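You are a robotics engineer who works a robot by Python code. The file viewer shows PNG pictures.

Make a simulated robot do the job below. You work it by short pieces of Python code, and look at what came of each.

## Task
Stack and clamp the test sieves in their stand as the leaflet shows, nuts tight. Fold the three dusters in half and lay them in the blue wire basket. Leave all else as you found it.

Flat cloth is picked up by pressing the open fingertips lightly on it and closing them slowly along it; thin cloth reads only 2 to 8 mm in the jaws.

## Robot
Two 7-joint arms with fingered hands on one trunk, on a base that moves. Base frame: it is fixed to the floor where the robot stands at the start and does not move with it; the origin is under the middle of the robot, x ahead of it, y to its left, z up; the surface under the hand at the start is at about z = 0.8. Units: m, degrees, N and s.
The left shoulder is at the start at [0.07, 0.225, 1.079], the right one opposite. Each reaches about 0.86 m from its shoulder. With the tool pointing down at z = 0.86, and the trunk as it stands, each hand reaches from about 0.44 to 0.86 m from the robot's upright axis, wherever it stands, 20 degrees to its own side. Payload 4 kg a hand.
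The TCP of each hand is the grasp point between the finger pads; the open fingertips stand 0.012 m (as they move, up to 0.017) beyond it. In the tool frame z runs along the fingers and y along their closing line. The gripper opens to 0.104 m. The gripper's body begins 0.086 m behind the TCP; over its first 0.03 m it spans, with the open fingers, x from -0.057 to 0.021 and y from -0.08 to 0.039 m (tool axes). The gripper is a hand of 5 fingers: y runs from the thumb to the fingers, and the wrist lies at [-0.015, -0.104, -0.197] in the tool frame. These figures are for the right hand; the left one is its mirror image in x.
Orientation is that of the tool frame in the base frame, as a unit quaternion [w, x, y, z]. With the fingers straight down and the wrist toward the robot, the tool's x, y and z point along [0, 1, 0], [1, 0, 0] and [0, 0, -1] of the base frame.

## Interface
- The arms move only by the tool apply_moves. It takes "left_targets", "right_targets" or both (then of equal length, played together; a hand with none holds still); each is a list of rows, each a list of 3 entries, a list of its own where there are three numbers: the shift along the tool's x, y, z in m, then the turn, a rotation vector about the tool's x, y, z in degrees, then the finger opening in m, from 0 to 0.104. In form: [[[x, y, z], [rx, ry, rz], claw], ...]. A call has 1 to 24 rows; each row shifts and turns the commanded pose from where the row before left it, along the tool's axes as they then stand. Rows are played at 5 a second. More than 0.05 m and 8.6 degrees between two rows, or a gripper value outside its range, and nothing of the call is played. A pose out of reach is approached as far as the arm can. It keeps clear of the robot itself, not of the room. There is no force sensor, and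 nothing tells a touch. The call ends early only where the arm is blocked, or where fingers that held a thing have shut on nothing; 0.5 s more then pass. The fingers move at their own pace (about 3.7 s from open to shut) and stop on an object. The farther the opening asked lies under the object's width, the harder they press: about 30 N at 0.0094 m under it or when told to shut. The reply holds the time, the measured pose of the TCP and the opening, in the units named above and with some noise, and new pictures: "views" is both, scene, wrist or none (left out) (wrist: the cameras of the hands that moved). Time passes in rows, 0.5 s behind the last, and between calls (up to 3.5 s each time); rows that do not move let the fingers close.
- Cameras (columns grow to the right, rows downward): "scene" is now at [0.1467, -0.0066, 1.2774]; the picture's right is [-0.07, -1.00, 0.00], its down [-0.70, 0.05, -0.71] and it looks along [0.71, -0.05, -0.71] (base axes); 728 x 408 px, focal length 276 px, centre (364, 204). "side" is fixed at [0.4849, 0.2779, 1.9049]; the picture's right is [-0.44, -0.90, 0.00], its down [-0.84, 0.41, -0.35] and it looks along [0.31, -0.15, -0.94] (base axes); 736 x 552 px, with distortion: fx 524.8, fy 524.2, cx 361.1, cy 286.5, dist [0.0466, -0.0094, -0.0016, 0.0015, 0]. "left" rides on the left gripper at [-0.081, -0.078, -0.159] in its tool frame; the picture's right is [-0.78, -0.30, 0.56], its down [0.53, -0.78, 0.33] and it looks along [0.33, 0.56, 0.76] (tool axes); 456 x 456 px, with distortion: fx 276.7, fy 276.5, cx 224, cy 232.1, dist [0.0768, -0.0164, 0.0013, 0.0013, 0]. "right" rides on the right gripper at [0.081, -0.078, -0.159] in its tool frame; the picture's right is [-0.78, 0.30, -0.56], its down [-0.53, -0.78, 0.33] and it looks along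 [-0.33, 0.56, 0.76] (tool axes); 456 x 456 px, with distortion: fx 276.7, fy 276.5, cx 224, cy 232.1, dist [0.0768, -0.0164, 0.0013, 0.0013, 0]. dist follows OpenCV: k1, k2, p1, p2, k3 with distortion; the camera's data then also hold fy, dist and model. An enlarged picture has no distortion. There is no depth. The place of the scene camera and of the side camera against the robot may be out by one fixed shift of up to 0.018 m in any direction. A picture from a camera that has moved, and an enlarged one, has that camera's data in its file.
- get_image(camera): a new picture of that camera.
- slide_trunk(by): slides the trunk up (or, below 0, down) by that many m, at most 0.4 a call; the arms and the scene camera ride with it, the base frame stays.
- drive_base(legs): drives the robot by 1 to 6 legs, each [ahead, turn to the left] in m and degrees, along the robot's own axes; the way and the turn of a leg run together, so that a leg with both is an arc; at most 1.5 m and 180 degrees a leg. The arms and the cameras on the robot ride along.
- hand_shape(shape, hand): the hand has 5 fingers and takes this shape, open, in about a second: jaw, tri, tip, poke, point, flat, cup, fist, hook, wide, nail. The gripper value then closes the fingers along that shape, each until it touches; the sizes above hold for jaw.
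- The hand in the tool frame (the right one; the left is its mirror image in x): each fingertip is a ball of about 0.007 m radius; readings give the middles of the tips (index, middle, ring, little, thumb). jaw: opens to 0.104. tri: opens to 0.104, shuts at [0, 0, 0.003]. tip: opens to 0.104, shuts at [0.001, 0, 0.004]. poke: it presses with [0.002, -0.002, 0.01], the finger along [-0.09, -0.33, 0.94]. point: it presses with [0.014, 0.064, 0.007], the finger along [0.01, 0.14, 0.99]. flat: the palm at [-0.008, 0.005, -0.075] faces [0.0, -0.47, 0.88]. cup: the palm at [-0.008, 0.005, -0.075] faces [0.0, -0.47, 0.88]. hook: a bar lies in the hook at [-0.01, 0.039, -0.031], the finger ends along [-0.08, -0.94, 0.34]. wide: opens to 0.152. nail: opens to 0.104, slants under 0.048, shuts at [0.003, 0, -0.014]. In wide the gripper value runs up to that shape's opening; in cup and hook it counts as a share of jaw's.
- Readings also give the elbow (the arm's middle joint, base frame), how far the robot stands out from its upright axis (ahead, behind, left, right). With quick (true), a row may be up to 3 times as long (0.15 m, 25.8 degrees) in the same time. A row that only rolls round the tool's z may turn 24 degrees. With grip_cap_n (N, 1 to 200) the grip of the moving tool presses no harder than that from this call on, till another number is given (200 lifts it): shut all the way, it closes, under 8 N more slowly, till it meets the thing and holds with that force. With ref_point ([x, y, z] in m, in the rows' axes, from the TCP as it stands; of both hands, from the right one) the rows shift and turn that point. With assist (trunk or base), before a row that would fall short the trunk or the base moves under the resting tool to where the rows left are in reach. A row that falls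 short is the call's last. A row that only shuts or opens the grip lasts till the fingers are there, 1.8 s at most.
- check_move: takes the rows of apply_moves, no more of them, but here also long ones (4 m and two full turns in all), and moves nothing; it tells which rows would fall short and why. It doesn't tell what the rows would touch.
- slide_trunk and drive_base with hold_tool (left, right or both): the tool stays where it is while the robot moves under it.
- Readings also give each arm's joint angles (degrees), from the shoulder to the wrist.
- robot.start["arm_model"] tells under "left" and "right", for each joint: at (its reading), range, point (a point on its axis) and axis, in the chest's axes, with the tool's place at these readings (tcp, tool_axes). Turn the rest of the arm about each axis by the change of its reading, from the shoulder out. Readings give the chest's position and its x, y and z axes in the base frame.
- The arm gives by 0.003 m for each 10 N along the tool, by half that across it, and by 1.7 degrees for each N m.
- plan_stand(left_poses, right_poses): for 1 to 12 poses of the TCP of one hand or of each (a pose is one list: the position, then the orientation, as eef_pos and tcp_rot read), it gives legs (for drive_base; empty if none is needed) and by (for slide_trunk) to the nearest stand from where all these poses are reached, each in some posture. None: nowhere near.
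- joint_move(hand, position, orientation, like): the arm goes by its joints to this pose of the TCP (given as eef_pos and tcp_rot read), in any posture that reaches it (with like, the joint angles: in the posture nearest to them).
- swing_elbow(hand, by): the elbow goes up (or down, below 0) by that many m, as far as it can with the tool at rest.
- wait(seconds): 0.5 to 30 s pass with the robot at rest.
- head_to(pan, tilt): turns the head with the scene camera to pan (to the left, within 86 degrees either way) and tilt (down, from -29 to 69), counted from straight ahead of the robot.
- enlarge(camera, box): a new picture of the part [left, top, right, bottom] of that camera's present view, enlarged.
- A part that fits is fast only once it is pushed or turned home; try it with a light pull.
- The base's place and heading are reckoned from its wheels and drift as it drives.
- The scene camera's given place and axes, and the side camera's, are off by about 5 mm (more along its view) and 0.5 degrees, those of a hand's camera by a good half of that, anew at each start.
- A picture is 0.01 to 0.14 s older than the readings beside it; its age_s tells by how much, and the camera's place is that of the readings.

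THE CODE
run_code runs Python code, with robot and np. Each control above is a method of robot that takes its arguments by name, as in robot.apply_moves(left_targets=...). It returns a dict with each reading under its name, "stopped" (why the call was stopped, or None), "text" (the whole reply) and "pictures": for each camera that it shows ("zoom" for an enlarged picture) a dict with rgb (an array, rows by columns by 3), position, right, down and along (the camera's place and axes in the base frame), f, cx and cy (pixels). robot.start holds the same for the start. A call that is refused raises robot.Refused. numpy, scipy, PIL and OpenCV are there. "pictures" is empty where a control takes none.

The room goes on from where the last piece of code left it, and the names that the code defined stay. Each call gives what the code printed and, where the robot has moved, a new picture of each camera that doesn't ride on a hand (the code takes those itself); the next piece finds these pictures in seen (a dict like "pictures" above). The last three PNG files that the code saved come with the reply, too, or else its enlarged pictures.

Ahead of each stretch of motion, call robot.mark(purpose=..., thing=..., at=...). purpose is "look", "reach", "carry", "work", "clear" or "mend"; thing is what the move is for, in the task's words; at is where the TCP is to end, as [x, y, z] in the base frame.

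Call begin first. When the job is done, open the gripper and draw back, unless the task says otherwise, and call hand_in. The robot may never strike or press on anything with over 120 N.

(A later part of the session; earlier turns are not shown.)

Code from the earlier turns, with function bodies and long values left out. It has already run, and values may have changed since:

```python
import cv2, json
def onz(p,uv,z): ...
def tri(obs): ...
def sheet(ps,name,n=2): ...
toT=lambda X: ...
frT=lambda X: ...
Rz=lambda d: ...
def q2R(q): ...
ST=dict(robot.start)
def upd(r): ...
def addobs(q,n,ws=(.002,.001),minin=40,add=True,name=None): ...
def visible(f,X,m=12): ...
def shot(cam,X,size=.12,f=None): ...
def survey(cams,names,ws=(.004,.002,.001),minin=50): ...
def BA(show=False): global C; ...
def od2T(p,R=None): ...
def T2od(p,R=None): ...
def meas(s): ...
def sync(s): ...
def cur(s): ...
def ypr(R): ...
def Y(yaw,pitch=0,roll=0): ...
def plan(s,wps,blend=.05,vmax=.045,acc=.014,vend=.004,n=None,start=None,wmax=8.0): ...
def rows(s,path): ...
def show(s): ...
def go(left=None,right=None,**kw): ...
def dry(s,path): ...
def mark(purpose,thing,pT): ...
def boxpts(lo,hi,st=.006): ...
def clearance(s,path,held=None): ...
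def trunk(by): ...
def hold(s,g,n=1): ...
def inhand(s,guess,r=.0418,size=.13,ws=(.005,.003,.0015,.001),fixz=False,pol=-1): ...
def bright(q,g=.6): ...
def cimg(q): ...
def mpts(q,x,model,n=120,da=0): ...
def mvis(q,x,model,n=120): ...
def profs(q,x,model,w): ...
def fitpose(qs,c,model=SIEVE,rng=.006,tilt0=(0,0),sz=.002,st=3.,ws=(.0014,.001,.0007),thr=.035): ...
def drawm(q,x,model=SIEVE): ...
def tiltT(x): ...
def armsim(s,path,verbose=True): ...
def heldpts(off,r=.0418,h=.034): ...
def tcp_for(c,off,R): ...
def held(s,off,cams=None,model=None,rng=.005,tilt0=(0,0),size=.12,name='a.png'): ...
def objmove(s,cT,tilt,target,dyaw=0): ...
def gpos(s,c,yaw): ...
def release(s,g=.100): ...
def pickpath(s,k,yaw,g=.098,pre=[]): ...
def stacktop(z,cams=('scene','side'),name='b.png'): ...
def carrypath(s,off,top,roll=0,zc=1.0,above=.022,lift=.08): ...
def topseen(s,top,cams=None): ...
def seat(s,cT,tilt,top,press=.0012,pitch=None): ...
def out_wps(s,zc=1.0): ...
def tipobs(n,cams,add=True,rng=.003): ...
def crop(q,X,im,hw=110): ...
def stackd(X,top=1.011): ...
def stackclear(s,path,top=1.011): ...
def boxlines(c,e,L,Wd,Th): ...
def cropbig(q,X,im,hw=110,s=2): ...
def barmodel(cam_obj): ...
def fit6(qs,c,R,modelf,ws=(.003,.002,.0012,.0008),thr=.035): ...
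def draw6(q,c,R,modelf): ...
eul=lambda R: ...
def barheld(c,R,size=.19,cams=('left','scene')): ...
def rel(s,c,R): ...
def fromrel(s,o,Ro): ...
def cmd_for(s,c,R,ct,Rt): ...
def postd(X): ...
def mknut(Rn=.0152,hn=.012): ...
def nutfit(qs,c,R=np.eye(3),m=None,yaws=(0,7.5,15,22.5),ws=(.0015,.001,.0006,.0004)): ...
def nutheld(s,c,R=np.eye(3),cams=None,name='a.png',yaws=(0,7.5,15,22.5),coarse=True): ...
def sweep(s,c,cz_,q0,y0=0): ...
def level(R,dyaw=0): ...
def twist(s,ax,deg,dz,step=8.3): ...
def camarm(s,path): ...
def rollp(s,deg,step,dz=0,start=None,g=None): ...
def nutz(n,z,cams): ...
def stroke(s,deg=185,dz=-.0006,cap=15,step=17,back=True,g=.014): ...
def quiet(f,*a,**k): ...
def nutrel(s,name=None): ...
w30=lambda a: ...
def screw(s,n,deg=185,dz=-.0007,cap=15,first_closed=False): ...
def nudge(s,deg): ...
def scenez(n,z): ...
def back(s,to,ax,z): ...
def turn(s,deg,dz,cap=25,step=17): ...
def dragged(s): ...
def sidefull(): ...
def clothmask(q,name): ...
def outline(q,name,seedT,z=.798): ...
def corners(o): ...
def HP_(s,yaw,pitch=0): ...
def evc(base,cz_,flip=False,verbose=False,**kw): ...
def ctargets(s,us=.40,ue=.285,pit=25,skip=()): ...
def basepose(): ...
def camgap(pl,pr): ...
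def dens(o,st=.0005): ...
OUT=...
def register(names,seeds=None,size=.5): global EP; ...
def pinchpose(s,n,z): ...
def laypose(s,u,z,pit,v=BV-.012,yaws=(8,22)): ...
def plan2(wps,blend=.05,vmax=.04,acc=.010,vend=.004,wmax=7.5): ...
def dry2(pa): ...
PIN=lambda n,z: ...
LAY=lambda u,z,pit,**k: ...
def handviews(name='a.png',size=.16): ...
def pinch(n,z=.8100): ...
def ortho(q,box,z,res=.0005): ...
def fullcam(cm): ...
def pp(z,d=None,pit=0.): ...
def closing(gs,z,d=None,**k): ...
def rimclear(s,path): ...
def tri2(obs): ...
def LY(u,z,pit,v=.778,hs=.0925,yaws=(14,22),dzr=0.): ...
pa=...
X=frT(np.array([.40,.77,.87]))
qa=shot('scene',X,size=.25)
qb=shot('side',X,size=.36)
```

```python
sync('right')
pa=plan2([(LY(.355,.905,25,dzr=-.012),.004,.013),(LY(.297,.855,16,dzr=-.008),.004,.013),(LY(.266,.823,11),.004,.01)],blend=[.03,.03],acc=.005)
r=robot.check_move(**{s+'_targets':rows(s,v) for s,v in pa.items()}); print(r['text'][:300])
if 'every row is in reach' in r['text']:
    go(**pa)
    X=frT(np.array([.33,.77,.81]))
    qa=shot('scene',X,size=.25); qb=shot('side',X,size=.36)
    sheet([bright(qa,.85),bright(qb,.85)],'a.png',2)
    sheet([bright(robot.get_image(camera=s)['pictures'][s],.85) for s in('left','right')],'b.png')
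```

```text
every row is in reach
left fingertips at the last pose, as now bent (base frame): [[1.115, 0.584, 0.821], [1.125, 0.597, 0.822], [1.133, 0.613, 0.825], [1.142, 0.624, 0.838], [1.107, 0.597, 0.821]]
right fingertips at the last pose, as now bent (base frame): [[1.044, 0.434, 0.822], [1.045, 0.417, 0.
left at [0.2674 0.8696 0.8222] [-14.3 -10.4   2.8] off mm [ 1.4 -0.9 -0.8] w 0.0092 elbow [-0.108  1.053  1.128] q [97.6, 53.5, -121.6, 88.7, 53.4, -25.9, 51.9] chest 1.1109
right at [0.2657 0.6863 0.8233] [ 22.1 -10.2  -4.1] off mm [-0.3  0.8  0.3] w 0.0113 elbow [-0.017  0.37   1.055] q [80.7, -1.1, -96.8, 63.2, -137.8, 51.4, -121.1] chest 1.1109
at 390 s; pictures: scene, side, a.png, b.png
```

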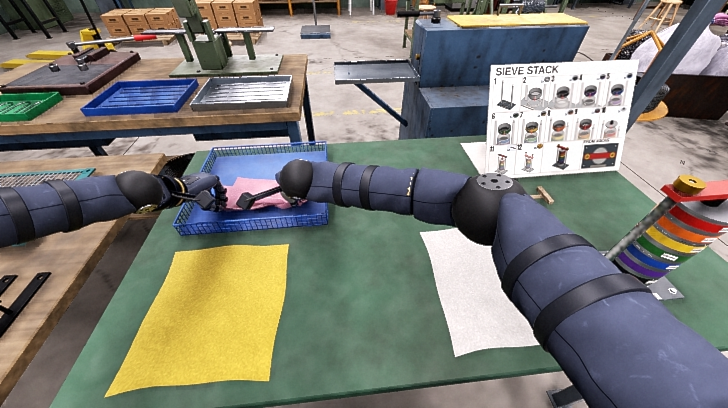

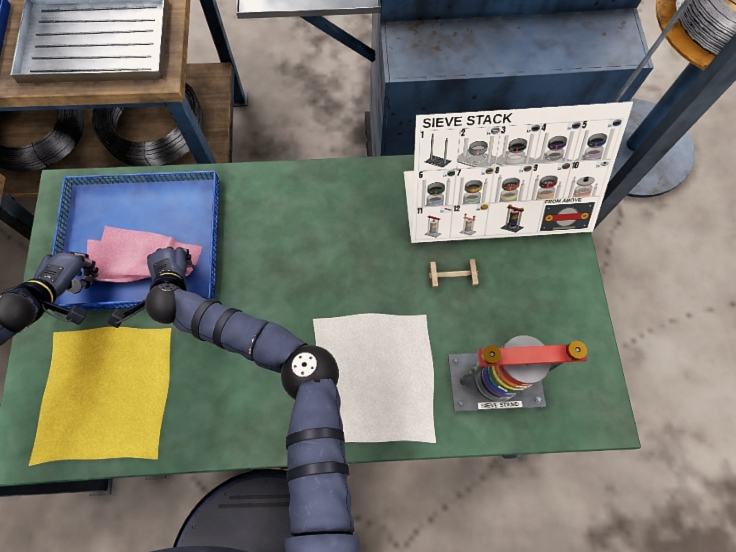

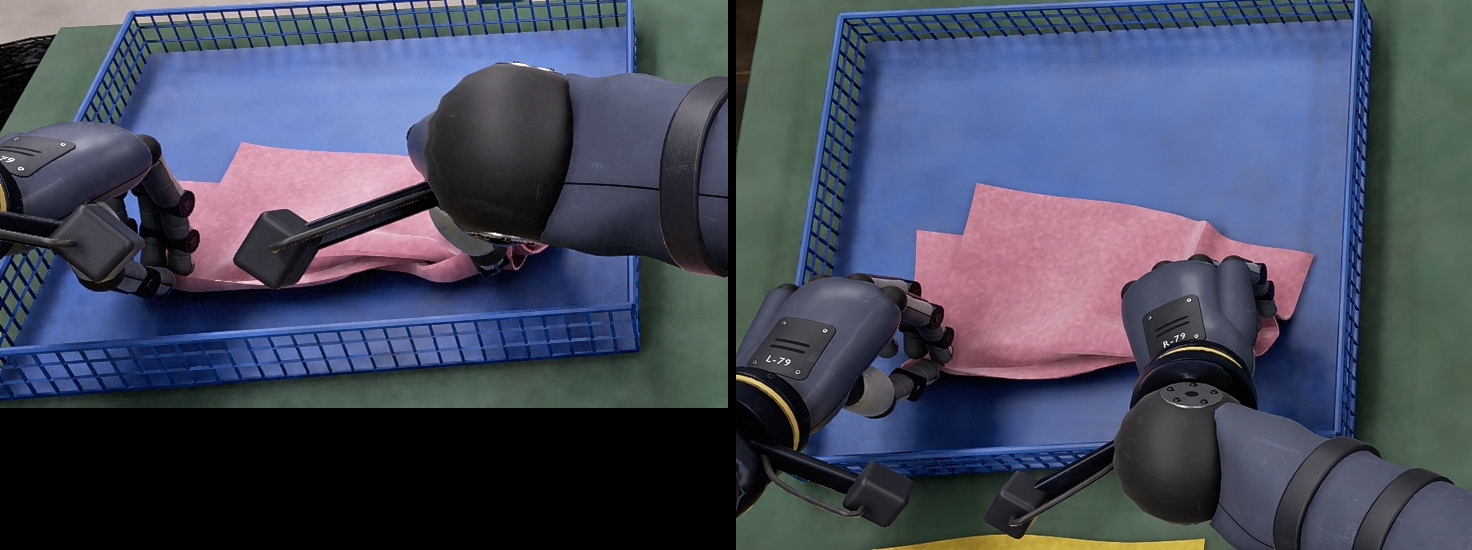

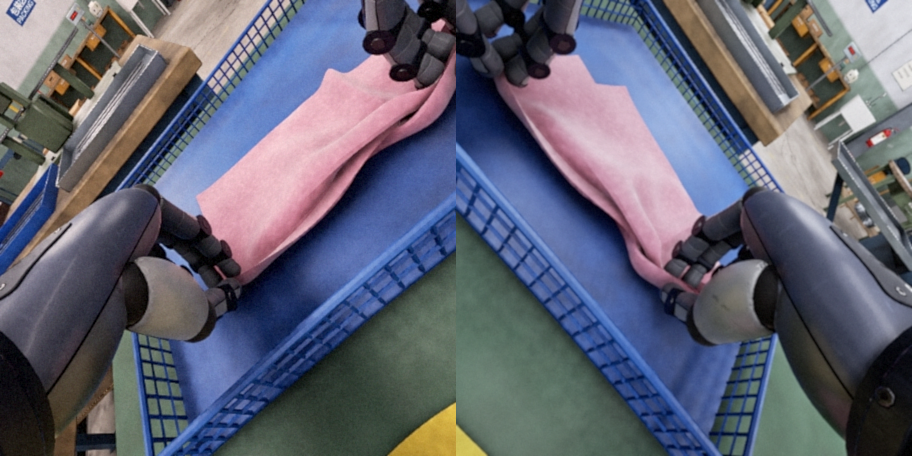

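```python
mark('clear','pink duster',[.19,.89,.91])
f0=LY(.266,.823,11)
pa0={s:[(*f0(s),.016),(*LY(.267,.825,11)(s),.028)] for s in('left','right')}
go(**pa0)
def HV(u,z,pit,vl,vr,yl,yr): return lambda s:(np.array([u,vl if s=='left' else vr,z]),HP_(s,yl if s=='left' else yr,pit))
pa=plan2([(LY(.268,.875,11),.04,.015),(HV(.17,.905,6,.89,.70,12,22),.05,.025)],blend=.03,acc=.006)
go(**pa)
X=frT(np.array([.33,.77,.80]))
qa=shot('scene',X,size=.22); qb=shot('side',X,size=.30)
sheet([bright(qa,.85),bright(qb,.85)],'a.png',2)
sheet([bright(robot.get_image(camera=s)['pictures'][s],.85) for s in('left','right')],'b.png')
sheet([ortho(qb,(.19,.47,.59,.96),.803)],'c.png',1)
```

```text
left at [0.2689 0.8695 0.824 ] [-14.3 -10.4   2.8] off mm [ 1.9 -1.  -1. ] w 0.0275 elbow [-0.107  1.052  1.13 ] q [97.9, 53.3, -121.7, 88.5, 54.1, -25.9, 51.4] chest 1.1109
right at [0.2676 0.6855 0.8252] [ 22.1 -10.2  -4.1] off mm [ 0.6 -0.   0.2] w 0.0265 elbow [-0.016  0.37   1.057] q [80.9, -1.1, -96.7, 63.0, -137.4, 51.3, -121.5] chest 1.1109
left at [0.1719 0.8892 0.9042] [-12.3  -5.9   1.3] off mm [ 1.9 -0.8 -0.8] w 0.049 elbow [-0.194  1.105  1.149] q [111.9, 70.4, -120.0, 110.4, 65.1, -43.5, 41.7] chest 1.1105
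right at [0.1708 0.7004 0.9058] [21.7 -5.6 -1.9] off mm [0.8 0.4 0.8] w 0.0486 elbow [-0.012  0.344  1.101] q [88.5, 3.3, -91.4, 85.7, -130.6, 69.6, -114.0] chest 1.1105
at 394 s; pictures: scene, side, a.png, b.png, c.png
```

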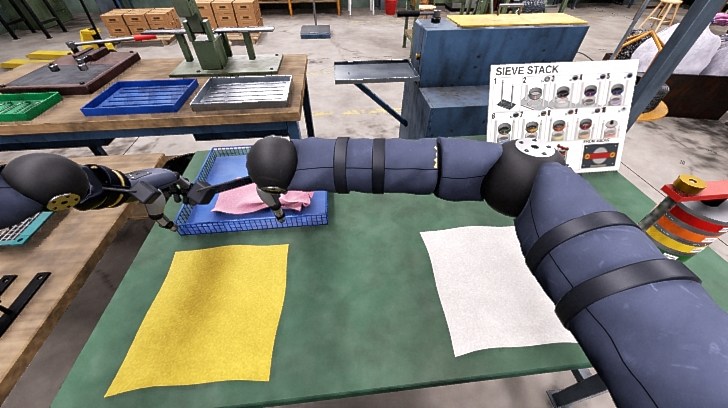

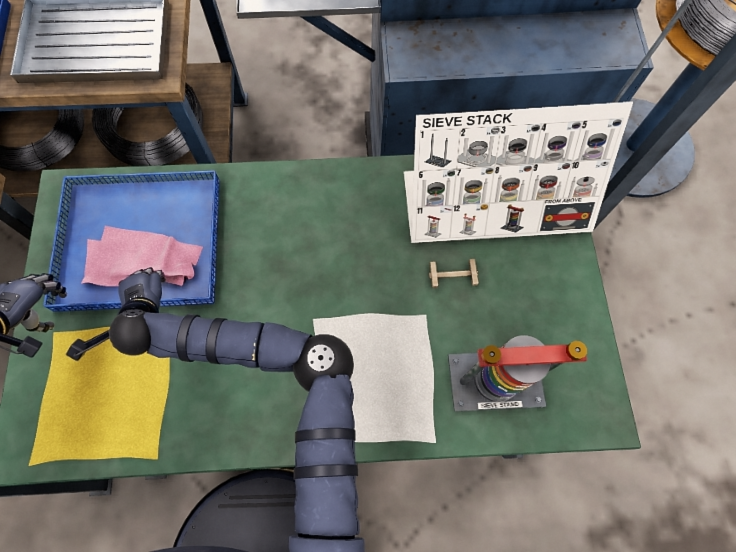

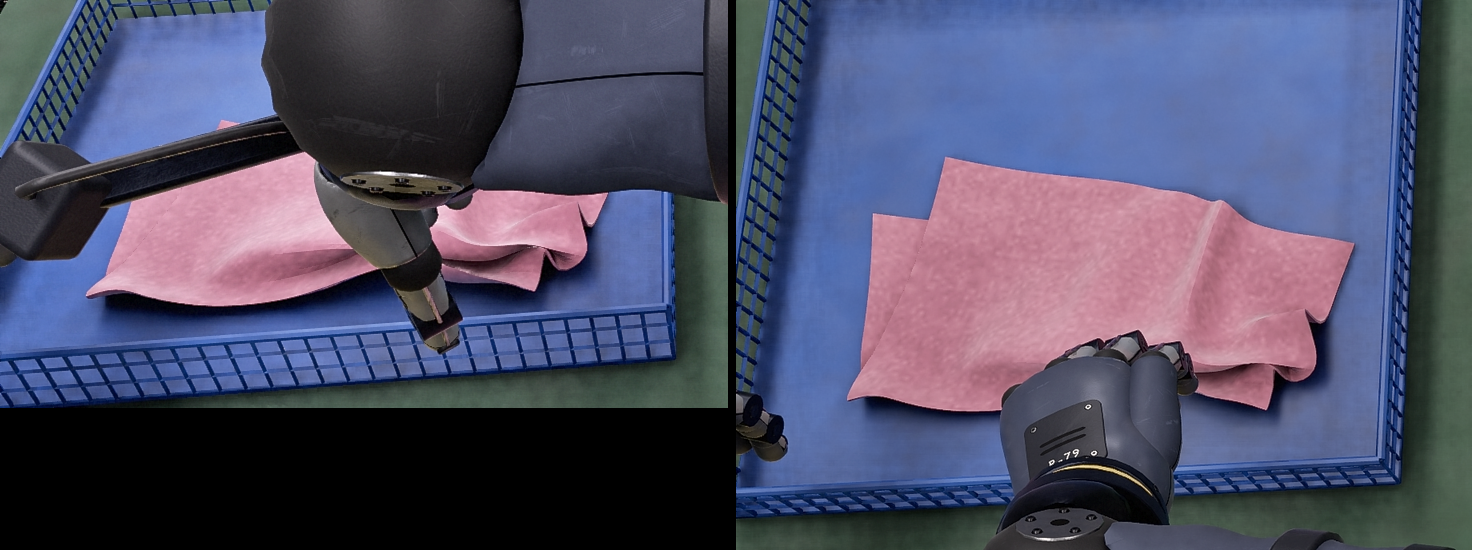

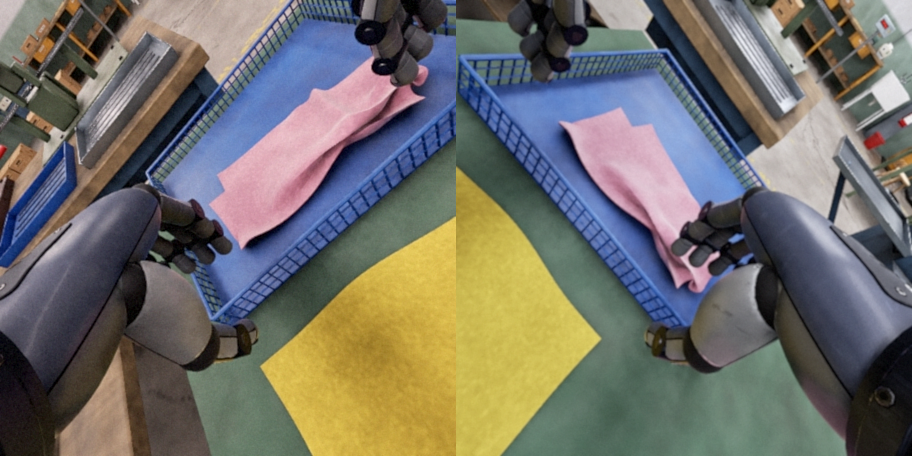

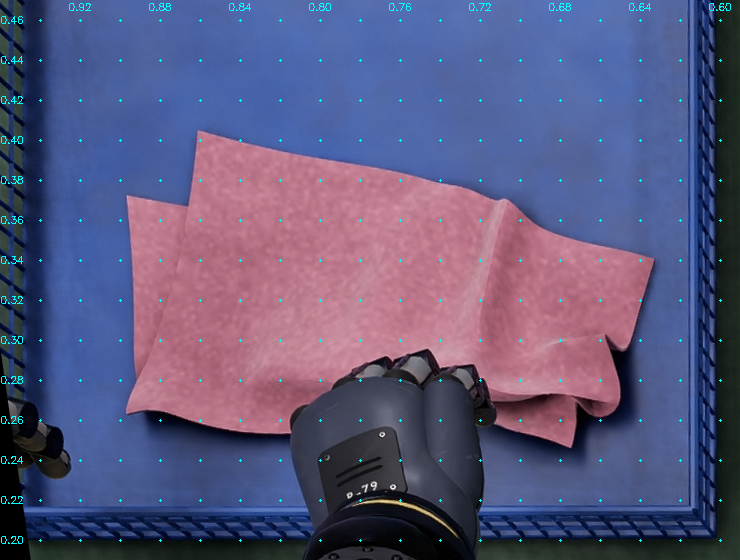

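```python
qa=shot('scene',frT(np.array([.29,.68,.805])),size=.09); qb=shot('side',frT(np.array([.31,.68,.805])),size=.14)
ql=shot('left',frT(np.array([.30,.76,.805])),size=.24); qr=shot('right',frT(np.array([.30,.76,.805])),size=.26)
sheet([bright(qa,1.1),bright(qb,1.1)],'a.png',2)
def big(q,k=1.6): return {'rgb':cv2.resize(np.asarray(q['rgb']).astype(np.uint8),None,fx=k,fy=k,interpolation=cv2.INTER_CUBIC)}
sheet([big(ql),big(qr)],'b.png',2)
```

```text
at 394 s; pictures: a.png, b.png
```

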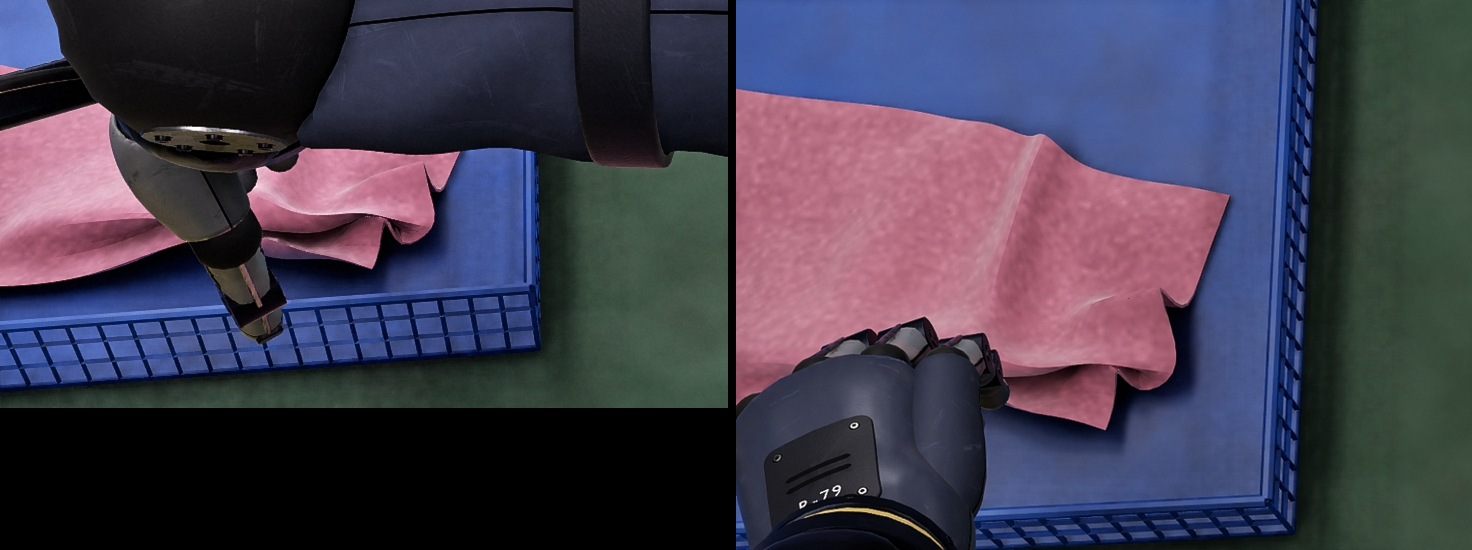

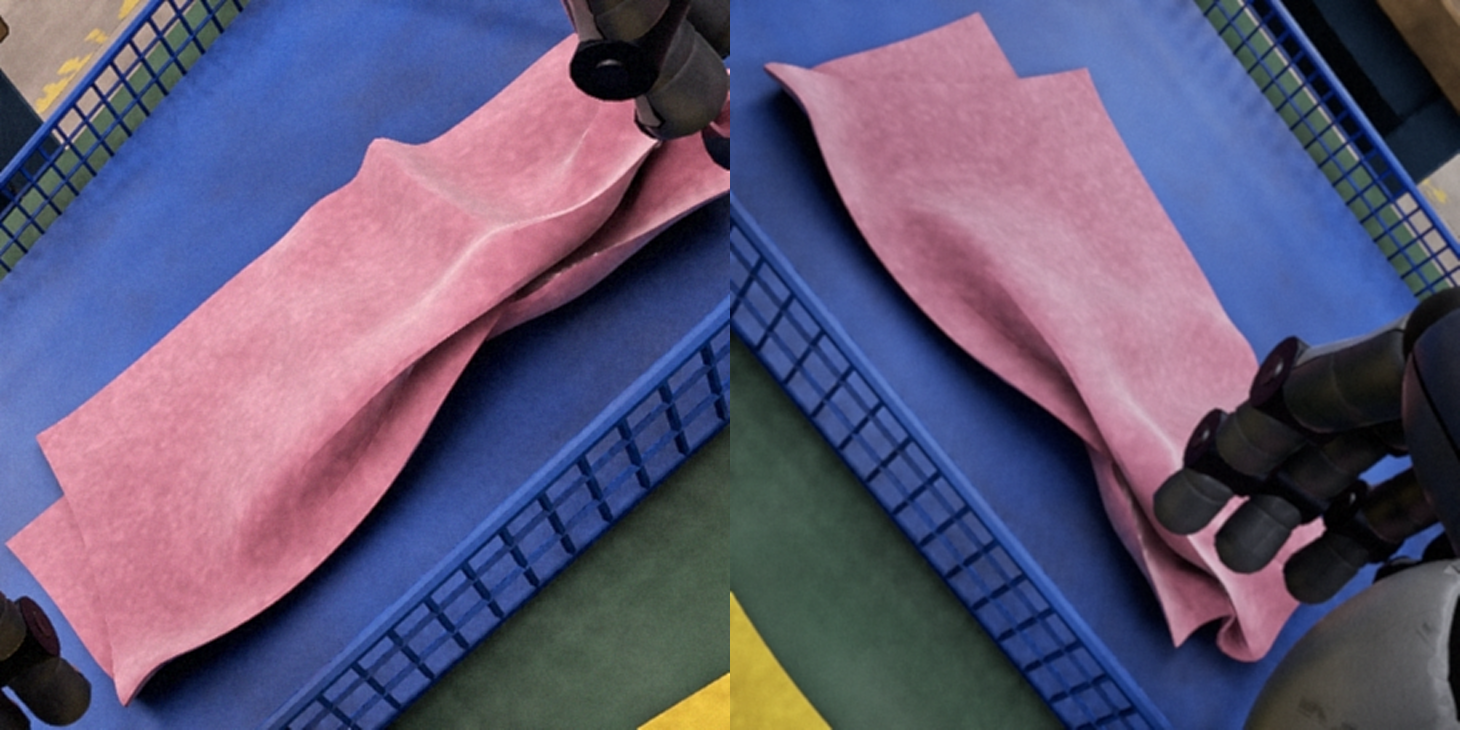

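```python
print(basepose())
def virt(p,R,dh,dz,du=0.):
    b=np.array([*basepose()[:2],0.]); A=Rz(-dh); return A@(np.array(p)-b-[du,0,0])+b-[0,0,dz],A@R
def vcheck(fns,dh,dz,du=0.):
    pa={s:[(*virt(*f(s),dh,dz,du),.05) for f in fns] for s in('left','right')}
    r=robot.check_move(**{s+'_targets':rows(s,v) for s,v in pa.items()})
    return [l[:130] for l in r['text'].split('\n') if 'fingertips' not in l]
def P2(L,R_): return lambda s:(np.array((L if s=='left' else R_)[:3],float),HP_(s,*(L if s=='left' else R_)[3:]))
A_=P2((.362,.847,.812,14,0),(.35,.66,.812,20,0)); A0=P2((.30,.85,.87,14,5),(.28,.66,.87,20,5))
B_=P2((.38,.88,1.06,12,25),(.38,.68,1.06,18,25)); C_=P2((.24,.88,.91,12,10),(.24,.68,.91,18,10)); D_=P2((.35,.88,.825,12,15),(.35,.68,.825,18,15))
for dh in(0,5,8,11):
    for dz in(0,-.07):
        print(dh,dz,vcheck([A0,A_],dh,dz),vcheck([A0,B_,C_,D_],dh,dz))
```

```text
[-0.404   0.5825 -2.0078]
0 0 ['right hand would fall short: row 2 (row 2: the arm is stretched; short by 0.02 m and 1.0 degrees; no clear posture reaches the las'] ['every row is in reach']
0 -0.07 ["right hand would fall short: row 2 (row 2: the arm would meet the robot's body; short by 0.013 m and 1.0 degrees; no clear posture"] ['every row is in reach']
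5 0 ['every row is in reach'] ['every row is in reach']
5 -0.07 ['every row is in reach'] ['every row is in reach']
8 0 ['every row is in reach'] ['every row is in reach']
8 -0.07 ['every row is in reach'] ['every row is in reach']
11 0 ['left hand would fall short: row 2 (row 2: the arm is stretched; short by 0.007 m and 0.0 degrees; the last pose is in reach with t'] ['every row is in reach']
11 -0.07 ['every row is in reach'] ['every row is in reach']
at 394 s; pictures: scene, side
```

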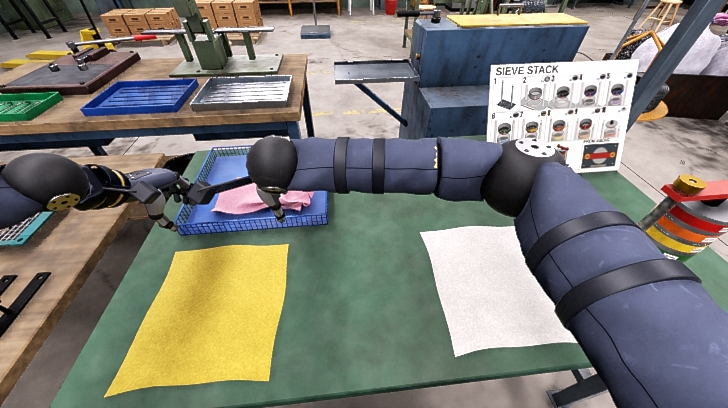

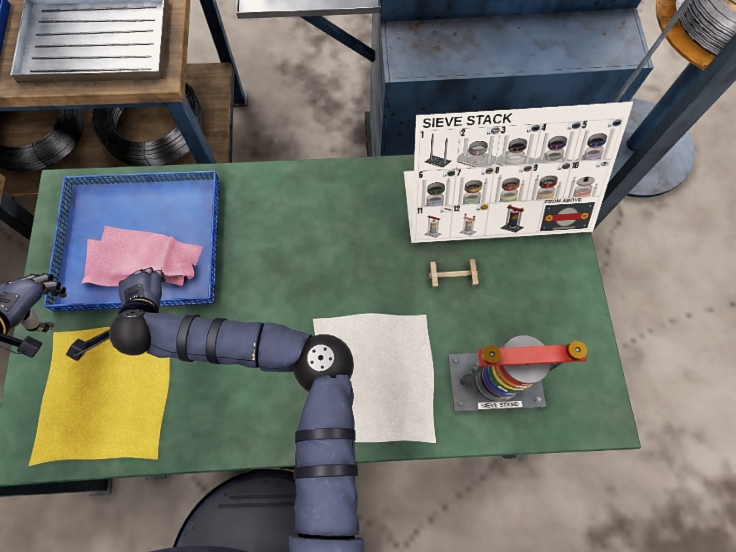

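```python
print(ST['left_fingertips'],ST['right_fingertips'])
print({n:{k:v.round(3).tolist() for k,v in corners(OUT[n]).items()} for n in OUT})
E0=P2((.115,.915,.87,10,3),(.115,.715,.87,20,3)); E1=P2((.115,.915,.809,10,0),(.115,.715,.809,20,0)); E2=P2((.13,.90,1.0,10,15),(.13,.70,1.0,20,15)); E3=P2((.2,.88,1.085,12,28),(.2,.68,1.085,18,28))
F0=P2((.115,.36,.88,28,3),(.115,.16,.88,0,3)); F1=P2((.115,.36,.809,28,0),(.115,.16,.809,0,0)); F2=P2((.15,.45,1.0,24,15),(.15,.25,1.0,6,15)); F3=P2((.2,.65,1.085,18,28),(.2,.45,1.085,12,28)); M_=P2((.15,.62,.92,20,8),(.15,.42,.92,12,8))
for dh in(0,7):
    for dz in(0,-.05):
        print(dh,dz,'\n  Y',vcheck([E0,E1,E2,E3,B_,C_,D_],dh,dz),'\n  W',vcheck([M_,F0,F1,F2,F3,B_,C_,D_],dh,dz))
for Lx,Rx_ in[(.37,.35),(.378,.35),(.385,.36)]:
    print(Lx,Rx_,[(dh,dz,vcheck([A0,P2((Lx,.845,.812,14,0),(Rx_,.66,.812,20,0))],dh,dz)[0][:30]) for dh in(5,7) for dz in(0,-.05)])
```

```text
[[-0.0065, 0.0321, 0.0037], [0.0102, 0.032, 0.0043], [0.0282, 0.0311, -0.0004], [0.0435, 0.034, -0.0122], [-0.0004, -0.0326, 0.0029]] [[0.0054, 0.0319, 0.0038], [-0.0116, 0.0317, 0.0039], [-0.0272, 0.0328, 0.0003], [-0.042, 0.0339, -0.0121], [-0.0004, -0.0323, 0.0029]]
{'white': {'NR': [-0.118, 0.142], 'NL': [-0.115, 0.39], 'FR': [0.151, 0.136], 'FL': [0.153, 0.382]}, 'pink': {'NR': [-0.116, 0.422], 'NL': [-0.113, 0.666], 'FR': [0.147, 0.417], 'FL': [0.152, 0.66]}, 'yellow': {'NR': [-0.117, 0.702], 'NL': [-0.114, 0.946], 'FR': [0.148, 0.698], 'FL': [0.151, 0.94]}}
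0 0 
  Y ['every row is in reach'] 
  W ['every row is in reach']
0 -0.05 
  Y ['every row is in reach'] 
  W ['every row is in reach']
7 0 
  Y ['every row is in reach'] 
  W ['every row is in reach']
7 -0.05 
  Y ['every row is in reach'] 
  W ['every row is in reach']
0.37 0.35 [(5, 0, 'every row is in reach'), (5, -0.05, 'every row is in reach'), (7, 0, 'every row is in reach'), (7, -0.05, 'every row is in reach')]
0.378 0.35 [(5, 0, 'every row is in reach'), (5, -0.05, 'every row is in reach'), (7, 0, 'left hand would fall short: ro'), (7, -0.05, 'every row is in reach')]
0.385 0.36 [(5, 0, 'left hand would fall short: ro'), (5, -0.05, 'every row is in reach'), (7, 0, 'left hand would fall short: ro'), (7, -0.05, 'left hand would fall short: ro')]
at 394 s; pictures: scene, side
```

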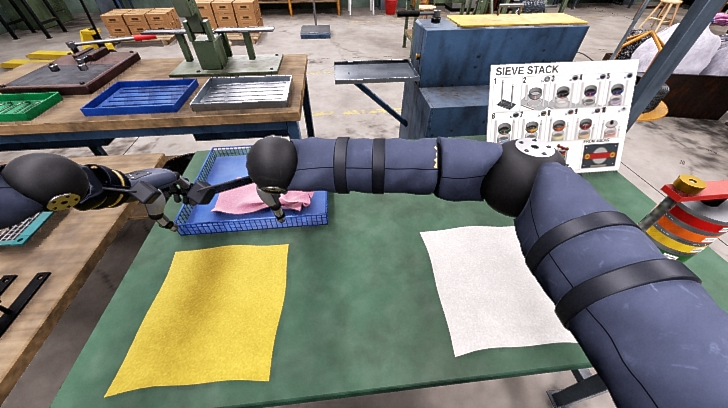

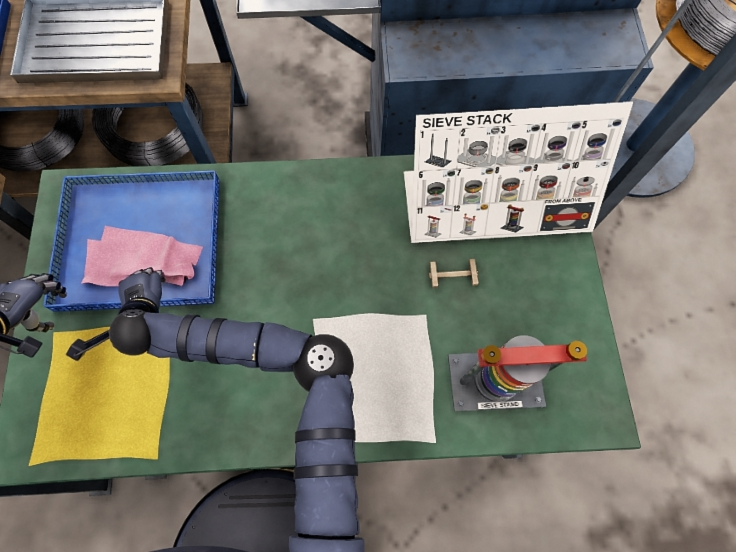

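```python
mark('mend','pink duster',[.17,.89,.905])
r=upd(robot.drive_base(legs=[[0,6]],hold_tool='both')); print(r['stopped'])
r=upd(robot.slide_trunk(by=-.05,hold_tool='both')); print(r['stopped'])
for s in('left','right'): sync(s)
register(['yellow','white'])
print(basepose())
for s in('left','right'): show(s)
q=shot('scene',frT([.1,.6,.8]),size=.8); sheet([ortho(q,(-.14,.55,.1,1.0),.798,res=.001)],'a.png',1)
```

```text
None
None
shift [-0.0001 -0.0015 -0.207 ] inliers 0.72 median 0.001
[-0.4039  0.5826  3.9521]
left at [0.1727 0.8891 0.9055] [-12.   -5.6   1.2] off mm [0. 0. 0.] w 0.049 elbow [-0.201  1.099  1.13 ] q [115.3, 59.7, -116.9, 105.1, 75.5, -45.9, 37.2] chest 1.0606
right at [0.1709 0.6999 0.9062] [21.9 -5.6 -2.3] off mm [0. 0. 0.] w 0.0486 elbow [0.01 0.34 1.08] q [93.3, 11.2, -88.4, 91.9, -126.2, 75.3, -113.3] chest 1.0606
at 397 s; pictures: scene, side, a.png
```

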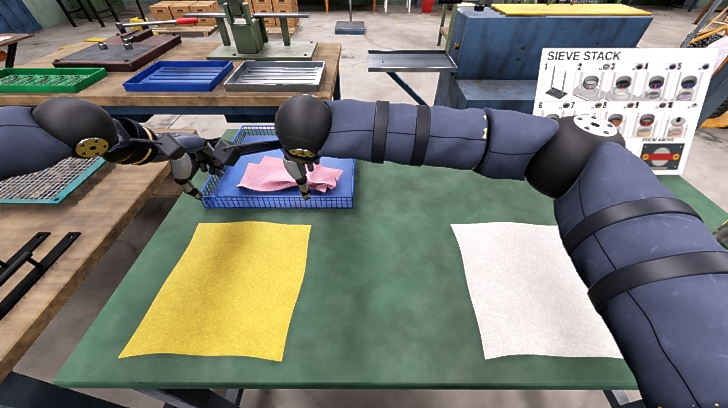

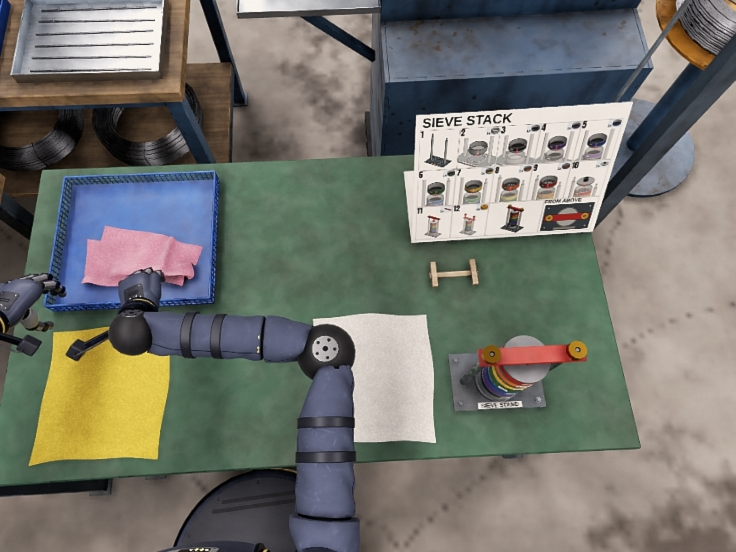

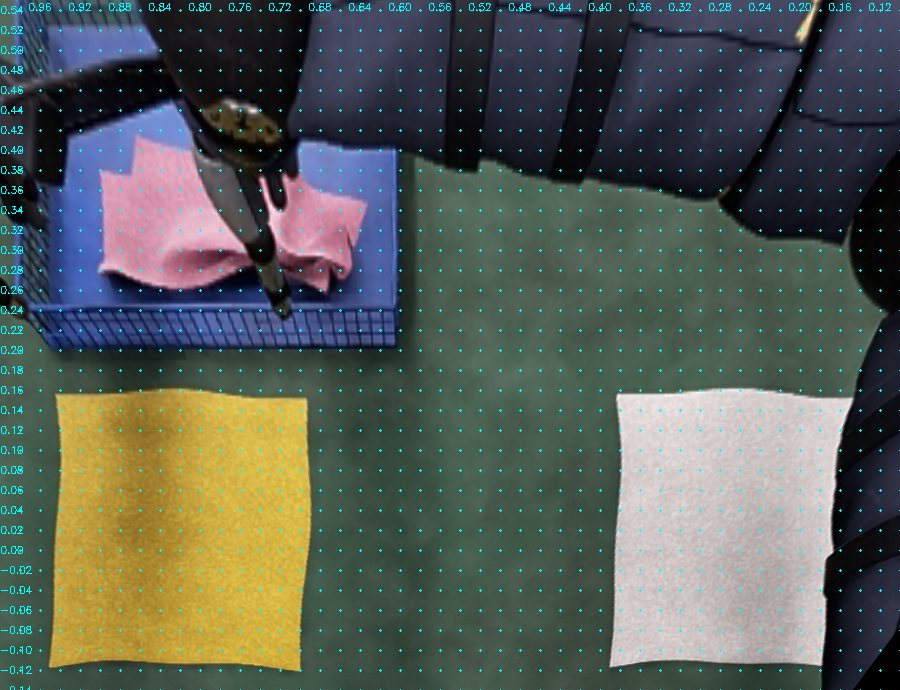

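```python
def cornerpt(cam,name,X,d,size=.06):
    q=shot(cam,frT(np.array(X)),size=size); m=clothmask(q,name); ys,xs=np.nonzero(m); P=toT(onz(q,np.c_[xs,ys]+.5,X[2]))[:,:2]
    k=np.linalg.norm(P-X[:2],axis=1)<.018; sc=np.where(k,P@np.array(d),-9); i=np.argsort(sc)[-6:]
    return q,(xs[i].mean()+.5,ys[i].mean()+.5)
for nm,name,X,d in[('TL','pink',[.405,.861,.803],(1,.7)),('BL','pink',[.372,.896,.803],(1,1)),('TR','pink',[.341,.633,.803],(.6,-1)),('yFL','yellow',[.152,.941,.798],(1,1)),('yFR','yellow',[.149,.697,.798],(1,-1)),('wFL','white',[.153,.382,.798],(1,1))]:
    try:
        obs=[cornerpt(c,name,np.array(X),d) for c in('scene','side')]; A=tri2(obs); print(nm,A,tri([(q,uv) for q,uv in obs])[0][2].round(4))
    except Exception as e: print(nm,e)
```

```text
TL (array([0.403, 0.859, 0.805]), [0.0004, 0.0004]) 0.8053
BL (array([0.372, 0.896, 0.802]), [0.0004, 0.0004]) 0.8023
TR (array([0.341, 0.634, 0.803]), [0.0002, 0.0002]) 0.8026
yFL (array([0.154, 0.943, 0.799]), [0.0, 0.0]) 0.7991
yFR (array([0.019, 0.647, 0.948]), [0.0087, 0.0087]) 0.9478
wFL (array([0.155, 0.384, 0.799]), [0.0002, 0.0002]) 0.7994
at 397 s; pictures: 1200_zoom.png, 1202_zoom.png, 1204_zoom.png
```

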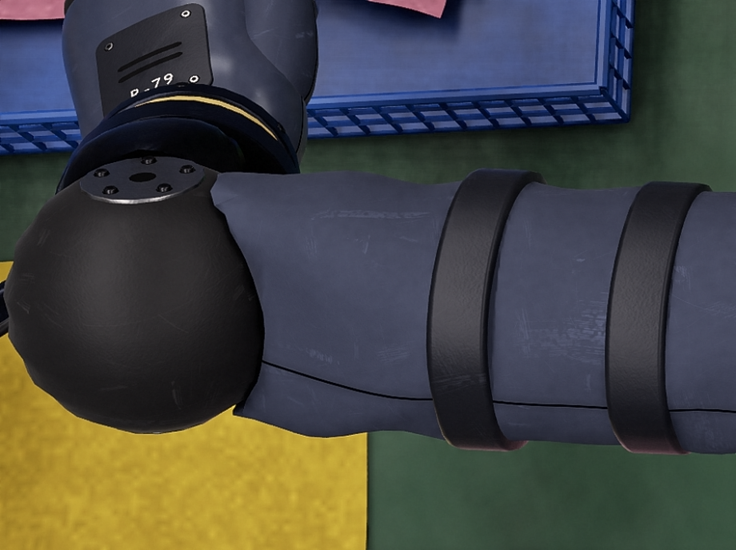

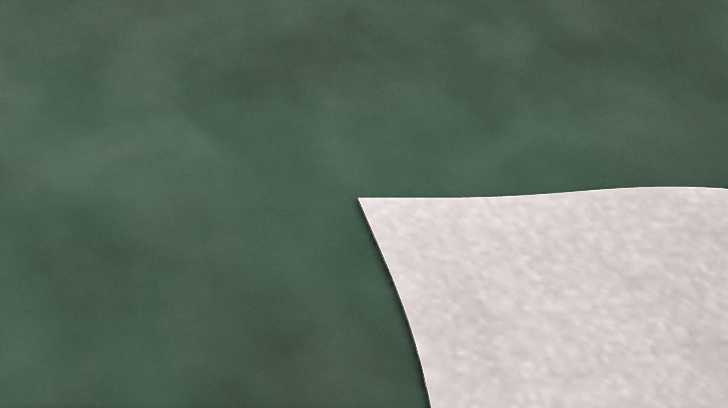

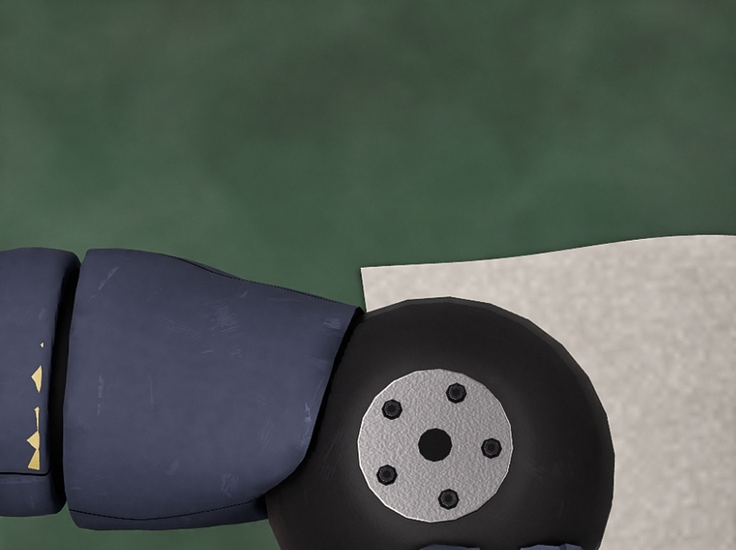

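```python
TH=np.array([0,-.0325,.003])
def THP(L,R_):
    def f(s):
        a=L if s=='left' else R_; R=HP_(s,a[3],a[4]); return np.array(a[:3],float)-R@TH,R
    return f
t0=THP((.35,.846,.865,14,16),(.30,.658,.865,18,10)); t1=THP((.384,.841,.825,14,21),(.326,.653,.825,18,12)); t2=THP((.384,.841,.8105,14,21),(.326,.653,.8105,18,12))
t3=THP((.401,.842,.8105,14,22),(.372,.655,.8105,18,15))
pa=plan2([(t0,.05,.03),(t1,.05,.015),(t2,.05,.005)],blend=[.04,.008],acc=.007,vend=.002)
pb=plan2([(t0,.05,.03),(t1,.05,.015),(t2,.05,.005),(t3,.05,.005)],blend=0)
dry2(pb); print(camgap(pa['left'],pa['right']),[rimclear(s,pb[s]) for s in pb],[t3(s)[0].round(3) for s in pb])
```

```text
25 rows; gap 0.002 ['every row is in reach']
0.0120404868634667 [(np.float64(0.014), 24), (np.float64(0.019), 15)] [array([0.429, 0.834, 0.825]), array([0.401, 0.665, 0.821])]
at 397 s; pictures: scene, side
```

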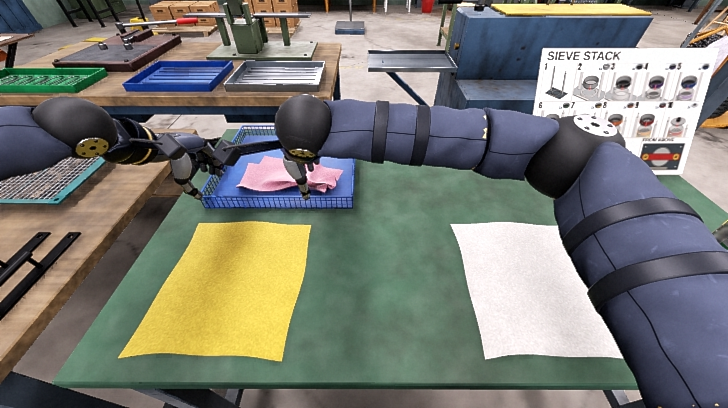

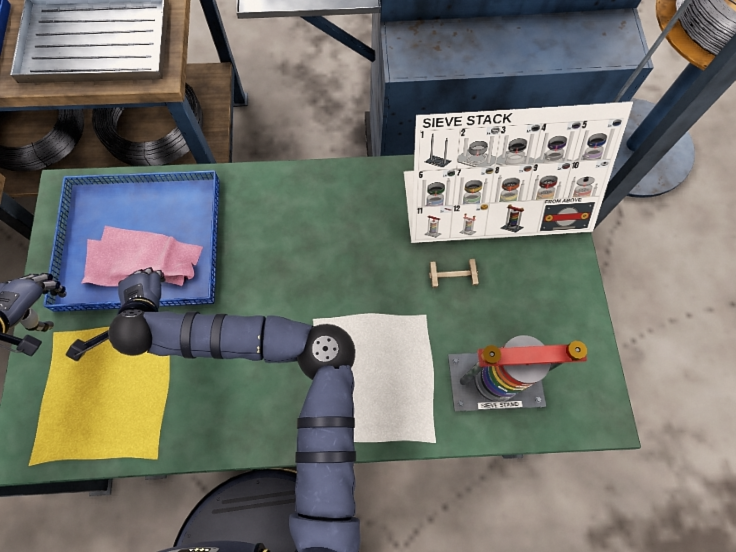

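```python
t0=THP((.35,.846,.865,20,16),(.30,.658,.865,21,10)); t1=THP((.384,.842,.825,24,21),(.326,.653,.825,21,12)); t2=THP((.384,.842,.8105,24,21),(.326,.653,.8105,21,12))
t3=THP((.401,.843,.8105,24,22),(.372,.654,.8105,21,16))
pa=plan2([(t0,.05,.03),(t1,.05,.015),(t2,.05,.005)],blend=[.04,.008],acc=.007,vend=.002)
pb=plan2([(t0,.05,.03),(t1,.05,.015),(t2,.05,.005),(t3,.05,.005)],blend=0)
def okk(pa):
    k=max(1,int(np.ceil(len(pa['left'])/24))); r=robot.check_move(**{s+'_targets':rows(s,v[::-1][::k][::-1]) for s,v in pa.items()})
    g=camgap(pa['left'],pa['right']); ok='every row is in reach' in r['text']
    print(len(pa['left']),'rows, gap',round(g,3),'ok' if ok else [l[:200] for l in r['text'].split('\n') if 'fingertips' not in l]); return ok and g>.009
def bview(box=(.19,.47,.59,.96),z=.803,name='c.png',hands=True):
    global qa,qb
    X=frT(np.array([(box[0]+box[1])/2,(box[2]+box[3])/2,z])); qa=shot('scene',X,size=.2); qb=shot('side',X,size=.31)
    sheet([bright(qa,.9),ortho(qb,box,z)],name,2)
    if hands: handviews('b.png',.14)
if okk(pb):
    mark('mend','pink duster',t2('right')[0]); go(**pa); bview()
```

```text
25 rows, gap 0.019 ok
left at [0.4088 0.8277 0.8261] [-25.7 -18.9   8.7] off mm [-1.8 -1.1  2.2] w 0.049 elbow [-0.045  0.936  1.028] q [84.3, 21.6, -96.6, 38.9, 101.5, -24.3, -19.4] chest 1.0609
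right at [0.3531 0.6654 0.8233] [ 21.5 -11.3  -4.3] off mm [-1.9  0.8  3.6] w 0.0484 elbow [0.008 0.391 1.026] q [84.1, 2.5, -91.9, 48.1, -127.0, 46.4, -137.4] chest 1.0609
at 401 s; pictures: scene, side, c.png, b.png
```

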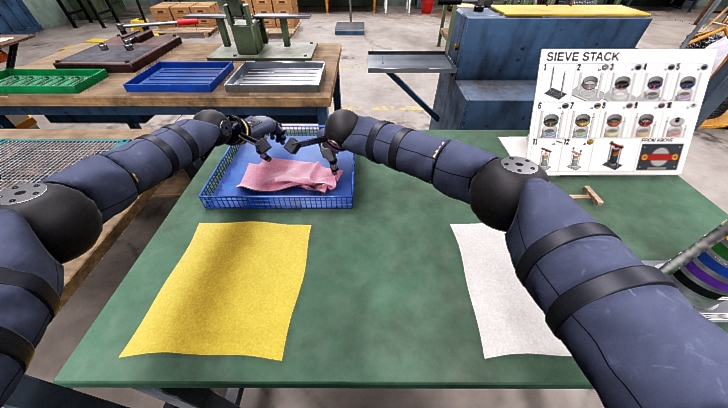

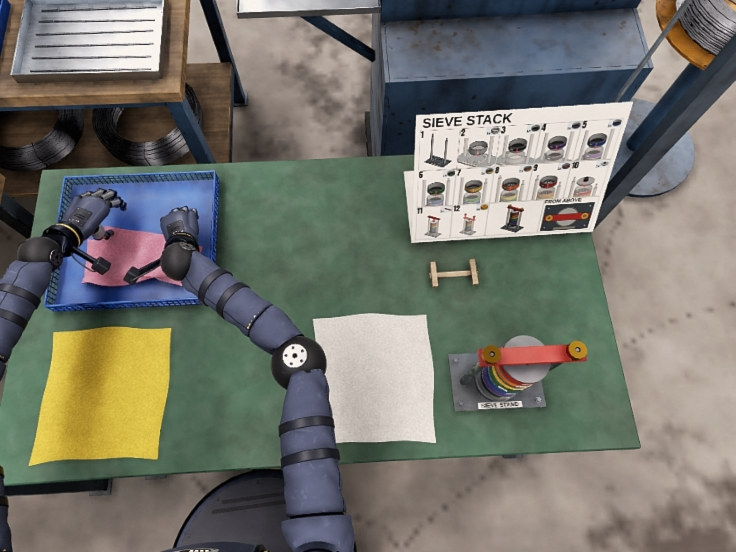

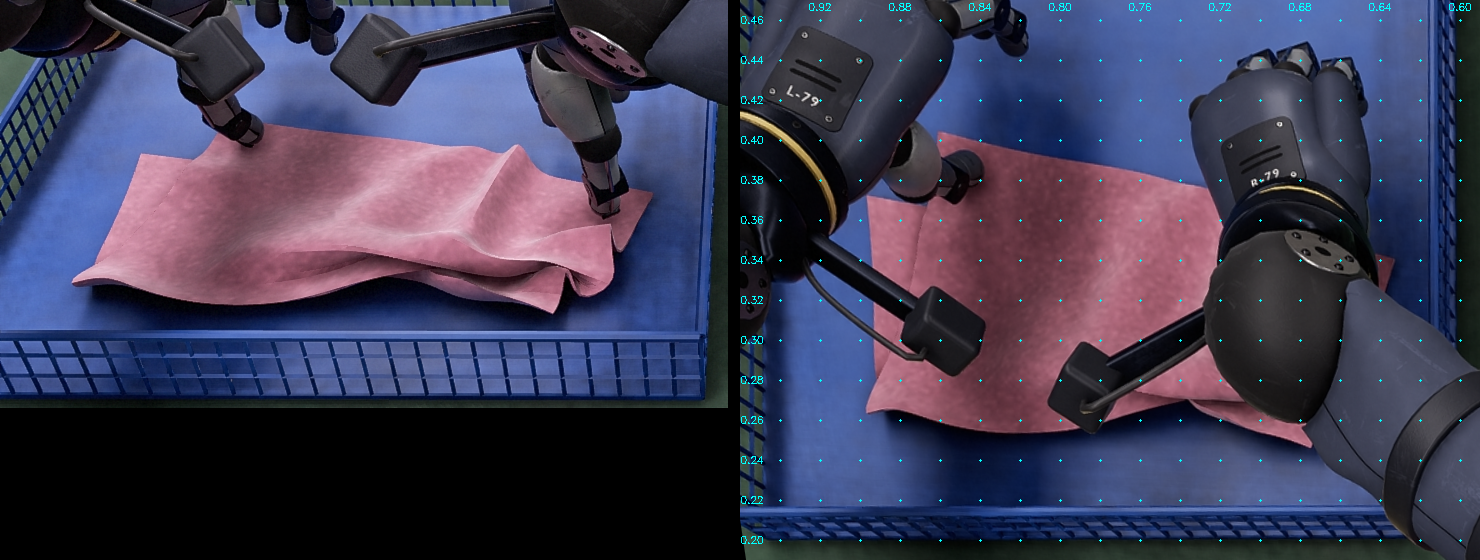

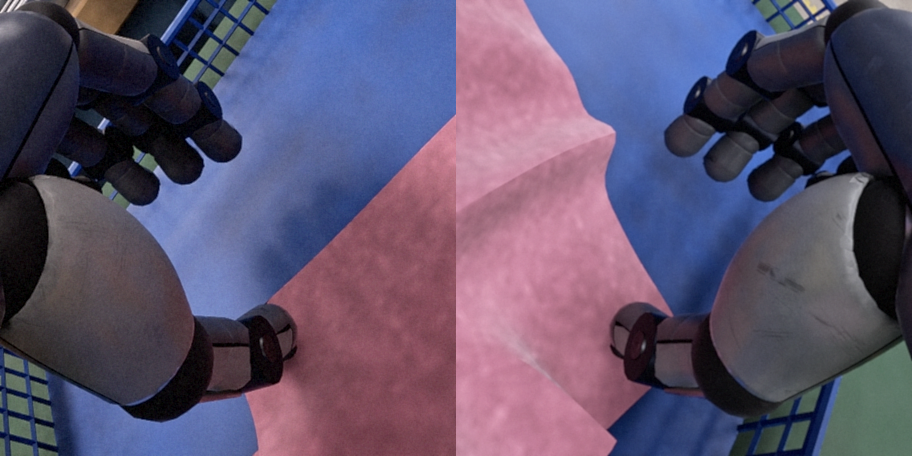

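```python
zt=.8123
t2b=THP((.384,.842,zt,24,21),(.326,.653,zt,21,12)); t25=THP((.392,.8425,zt,24,21.5),(.347,.6535,zt,21,14))
pa=plan2([(t2b,.05,.003),(t25,.05,.006)],blend=0,acc=.004,vend=.003); go(**pa); bview(hands=False)
```

```text
left at [0.4157 0.8281 0.8282] [-25.6 -19.2   9. ] off mm [-2.9 -1.1  2.2] w 0.0518 elbow [-0.041  0.926  1.024] q [83.6, 19.8, -94.2, 35.1, 103.0, -25.1, -23.3] chest 1.0607
right at [0.3723 0.6655 0.8249] [ 21.5 -12.7  -4.8] off mm [-3.4  0.4  2.3] w 0.0495 elbow [0.006 0.41  1.025] q [83.8, -0.7, -91.4, 40.2, -125.3, 43.2, -142.0] chest 1.0607
at 403 s; pictures: scene, side, c.png
```

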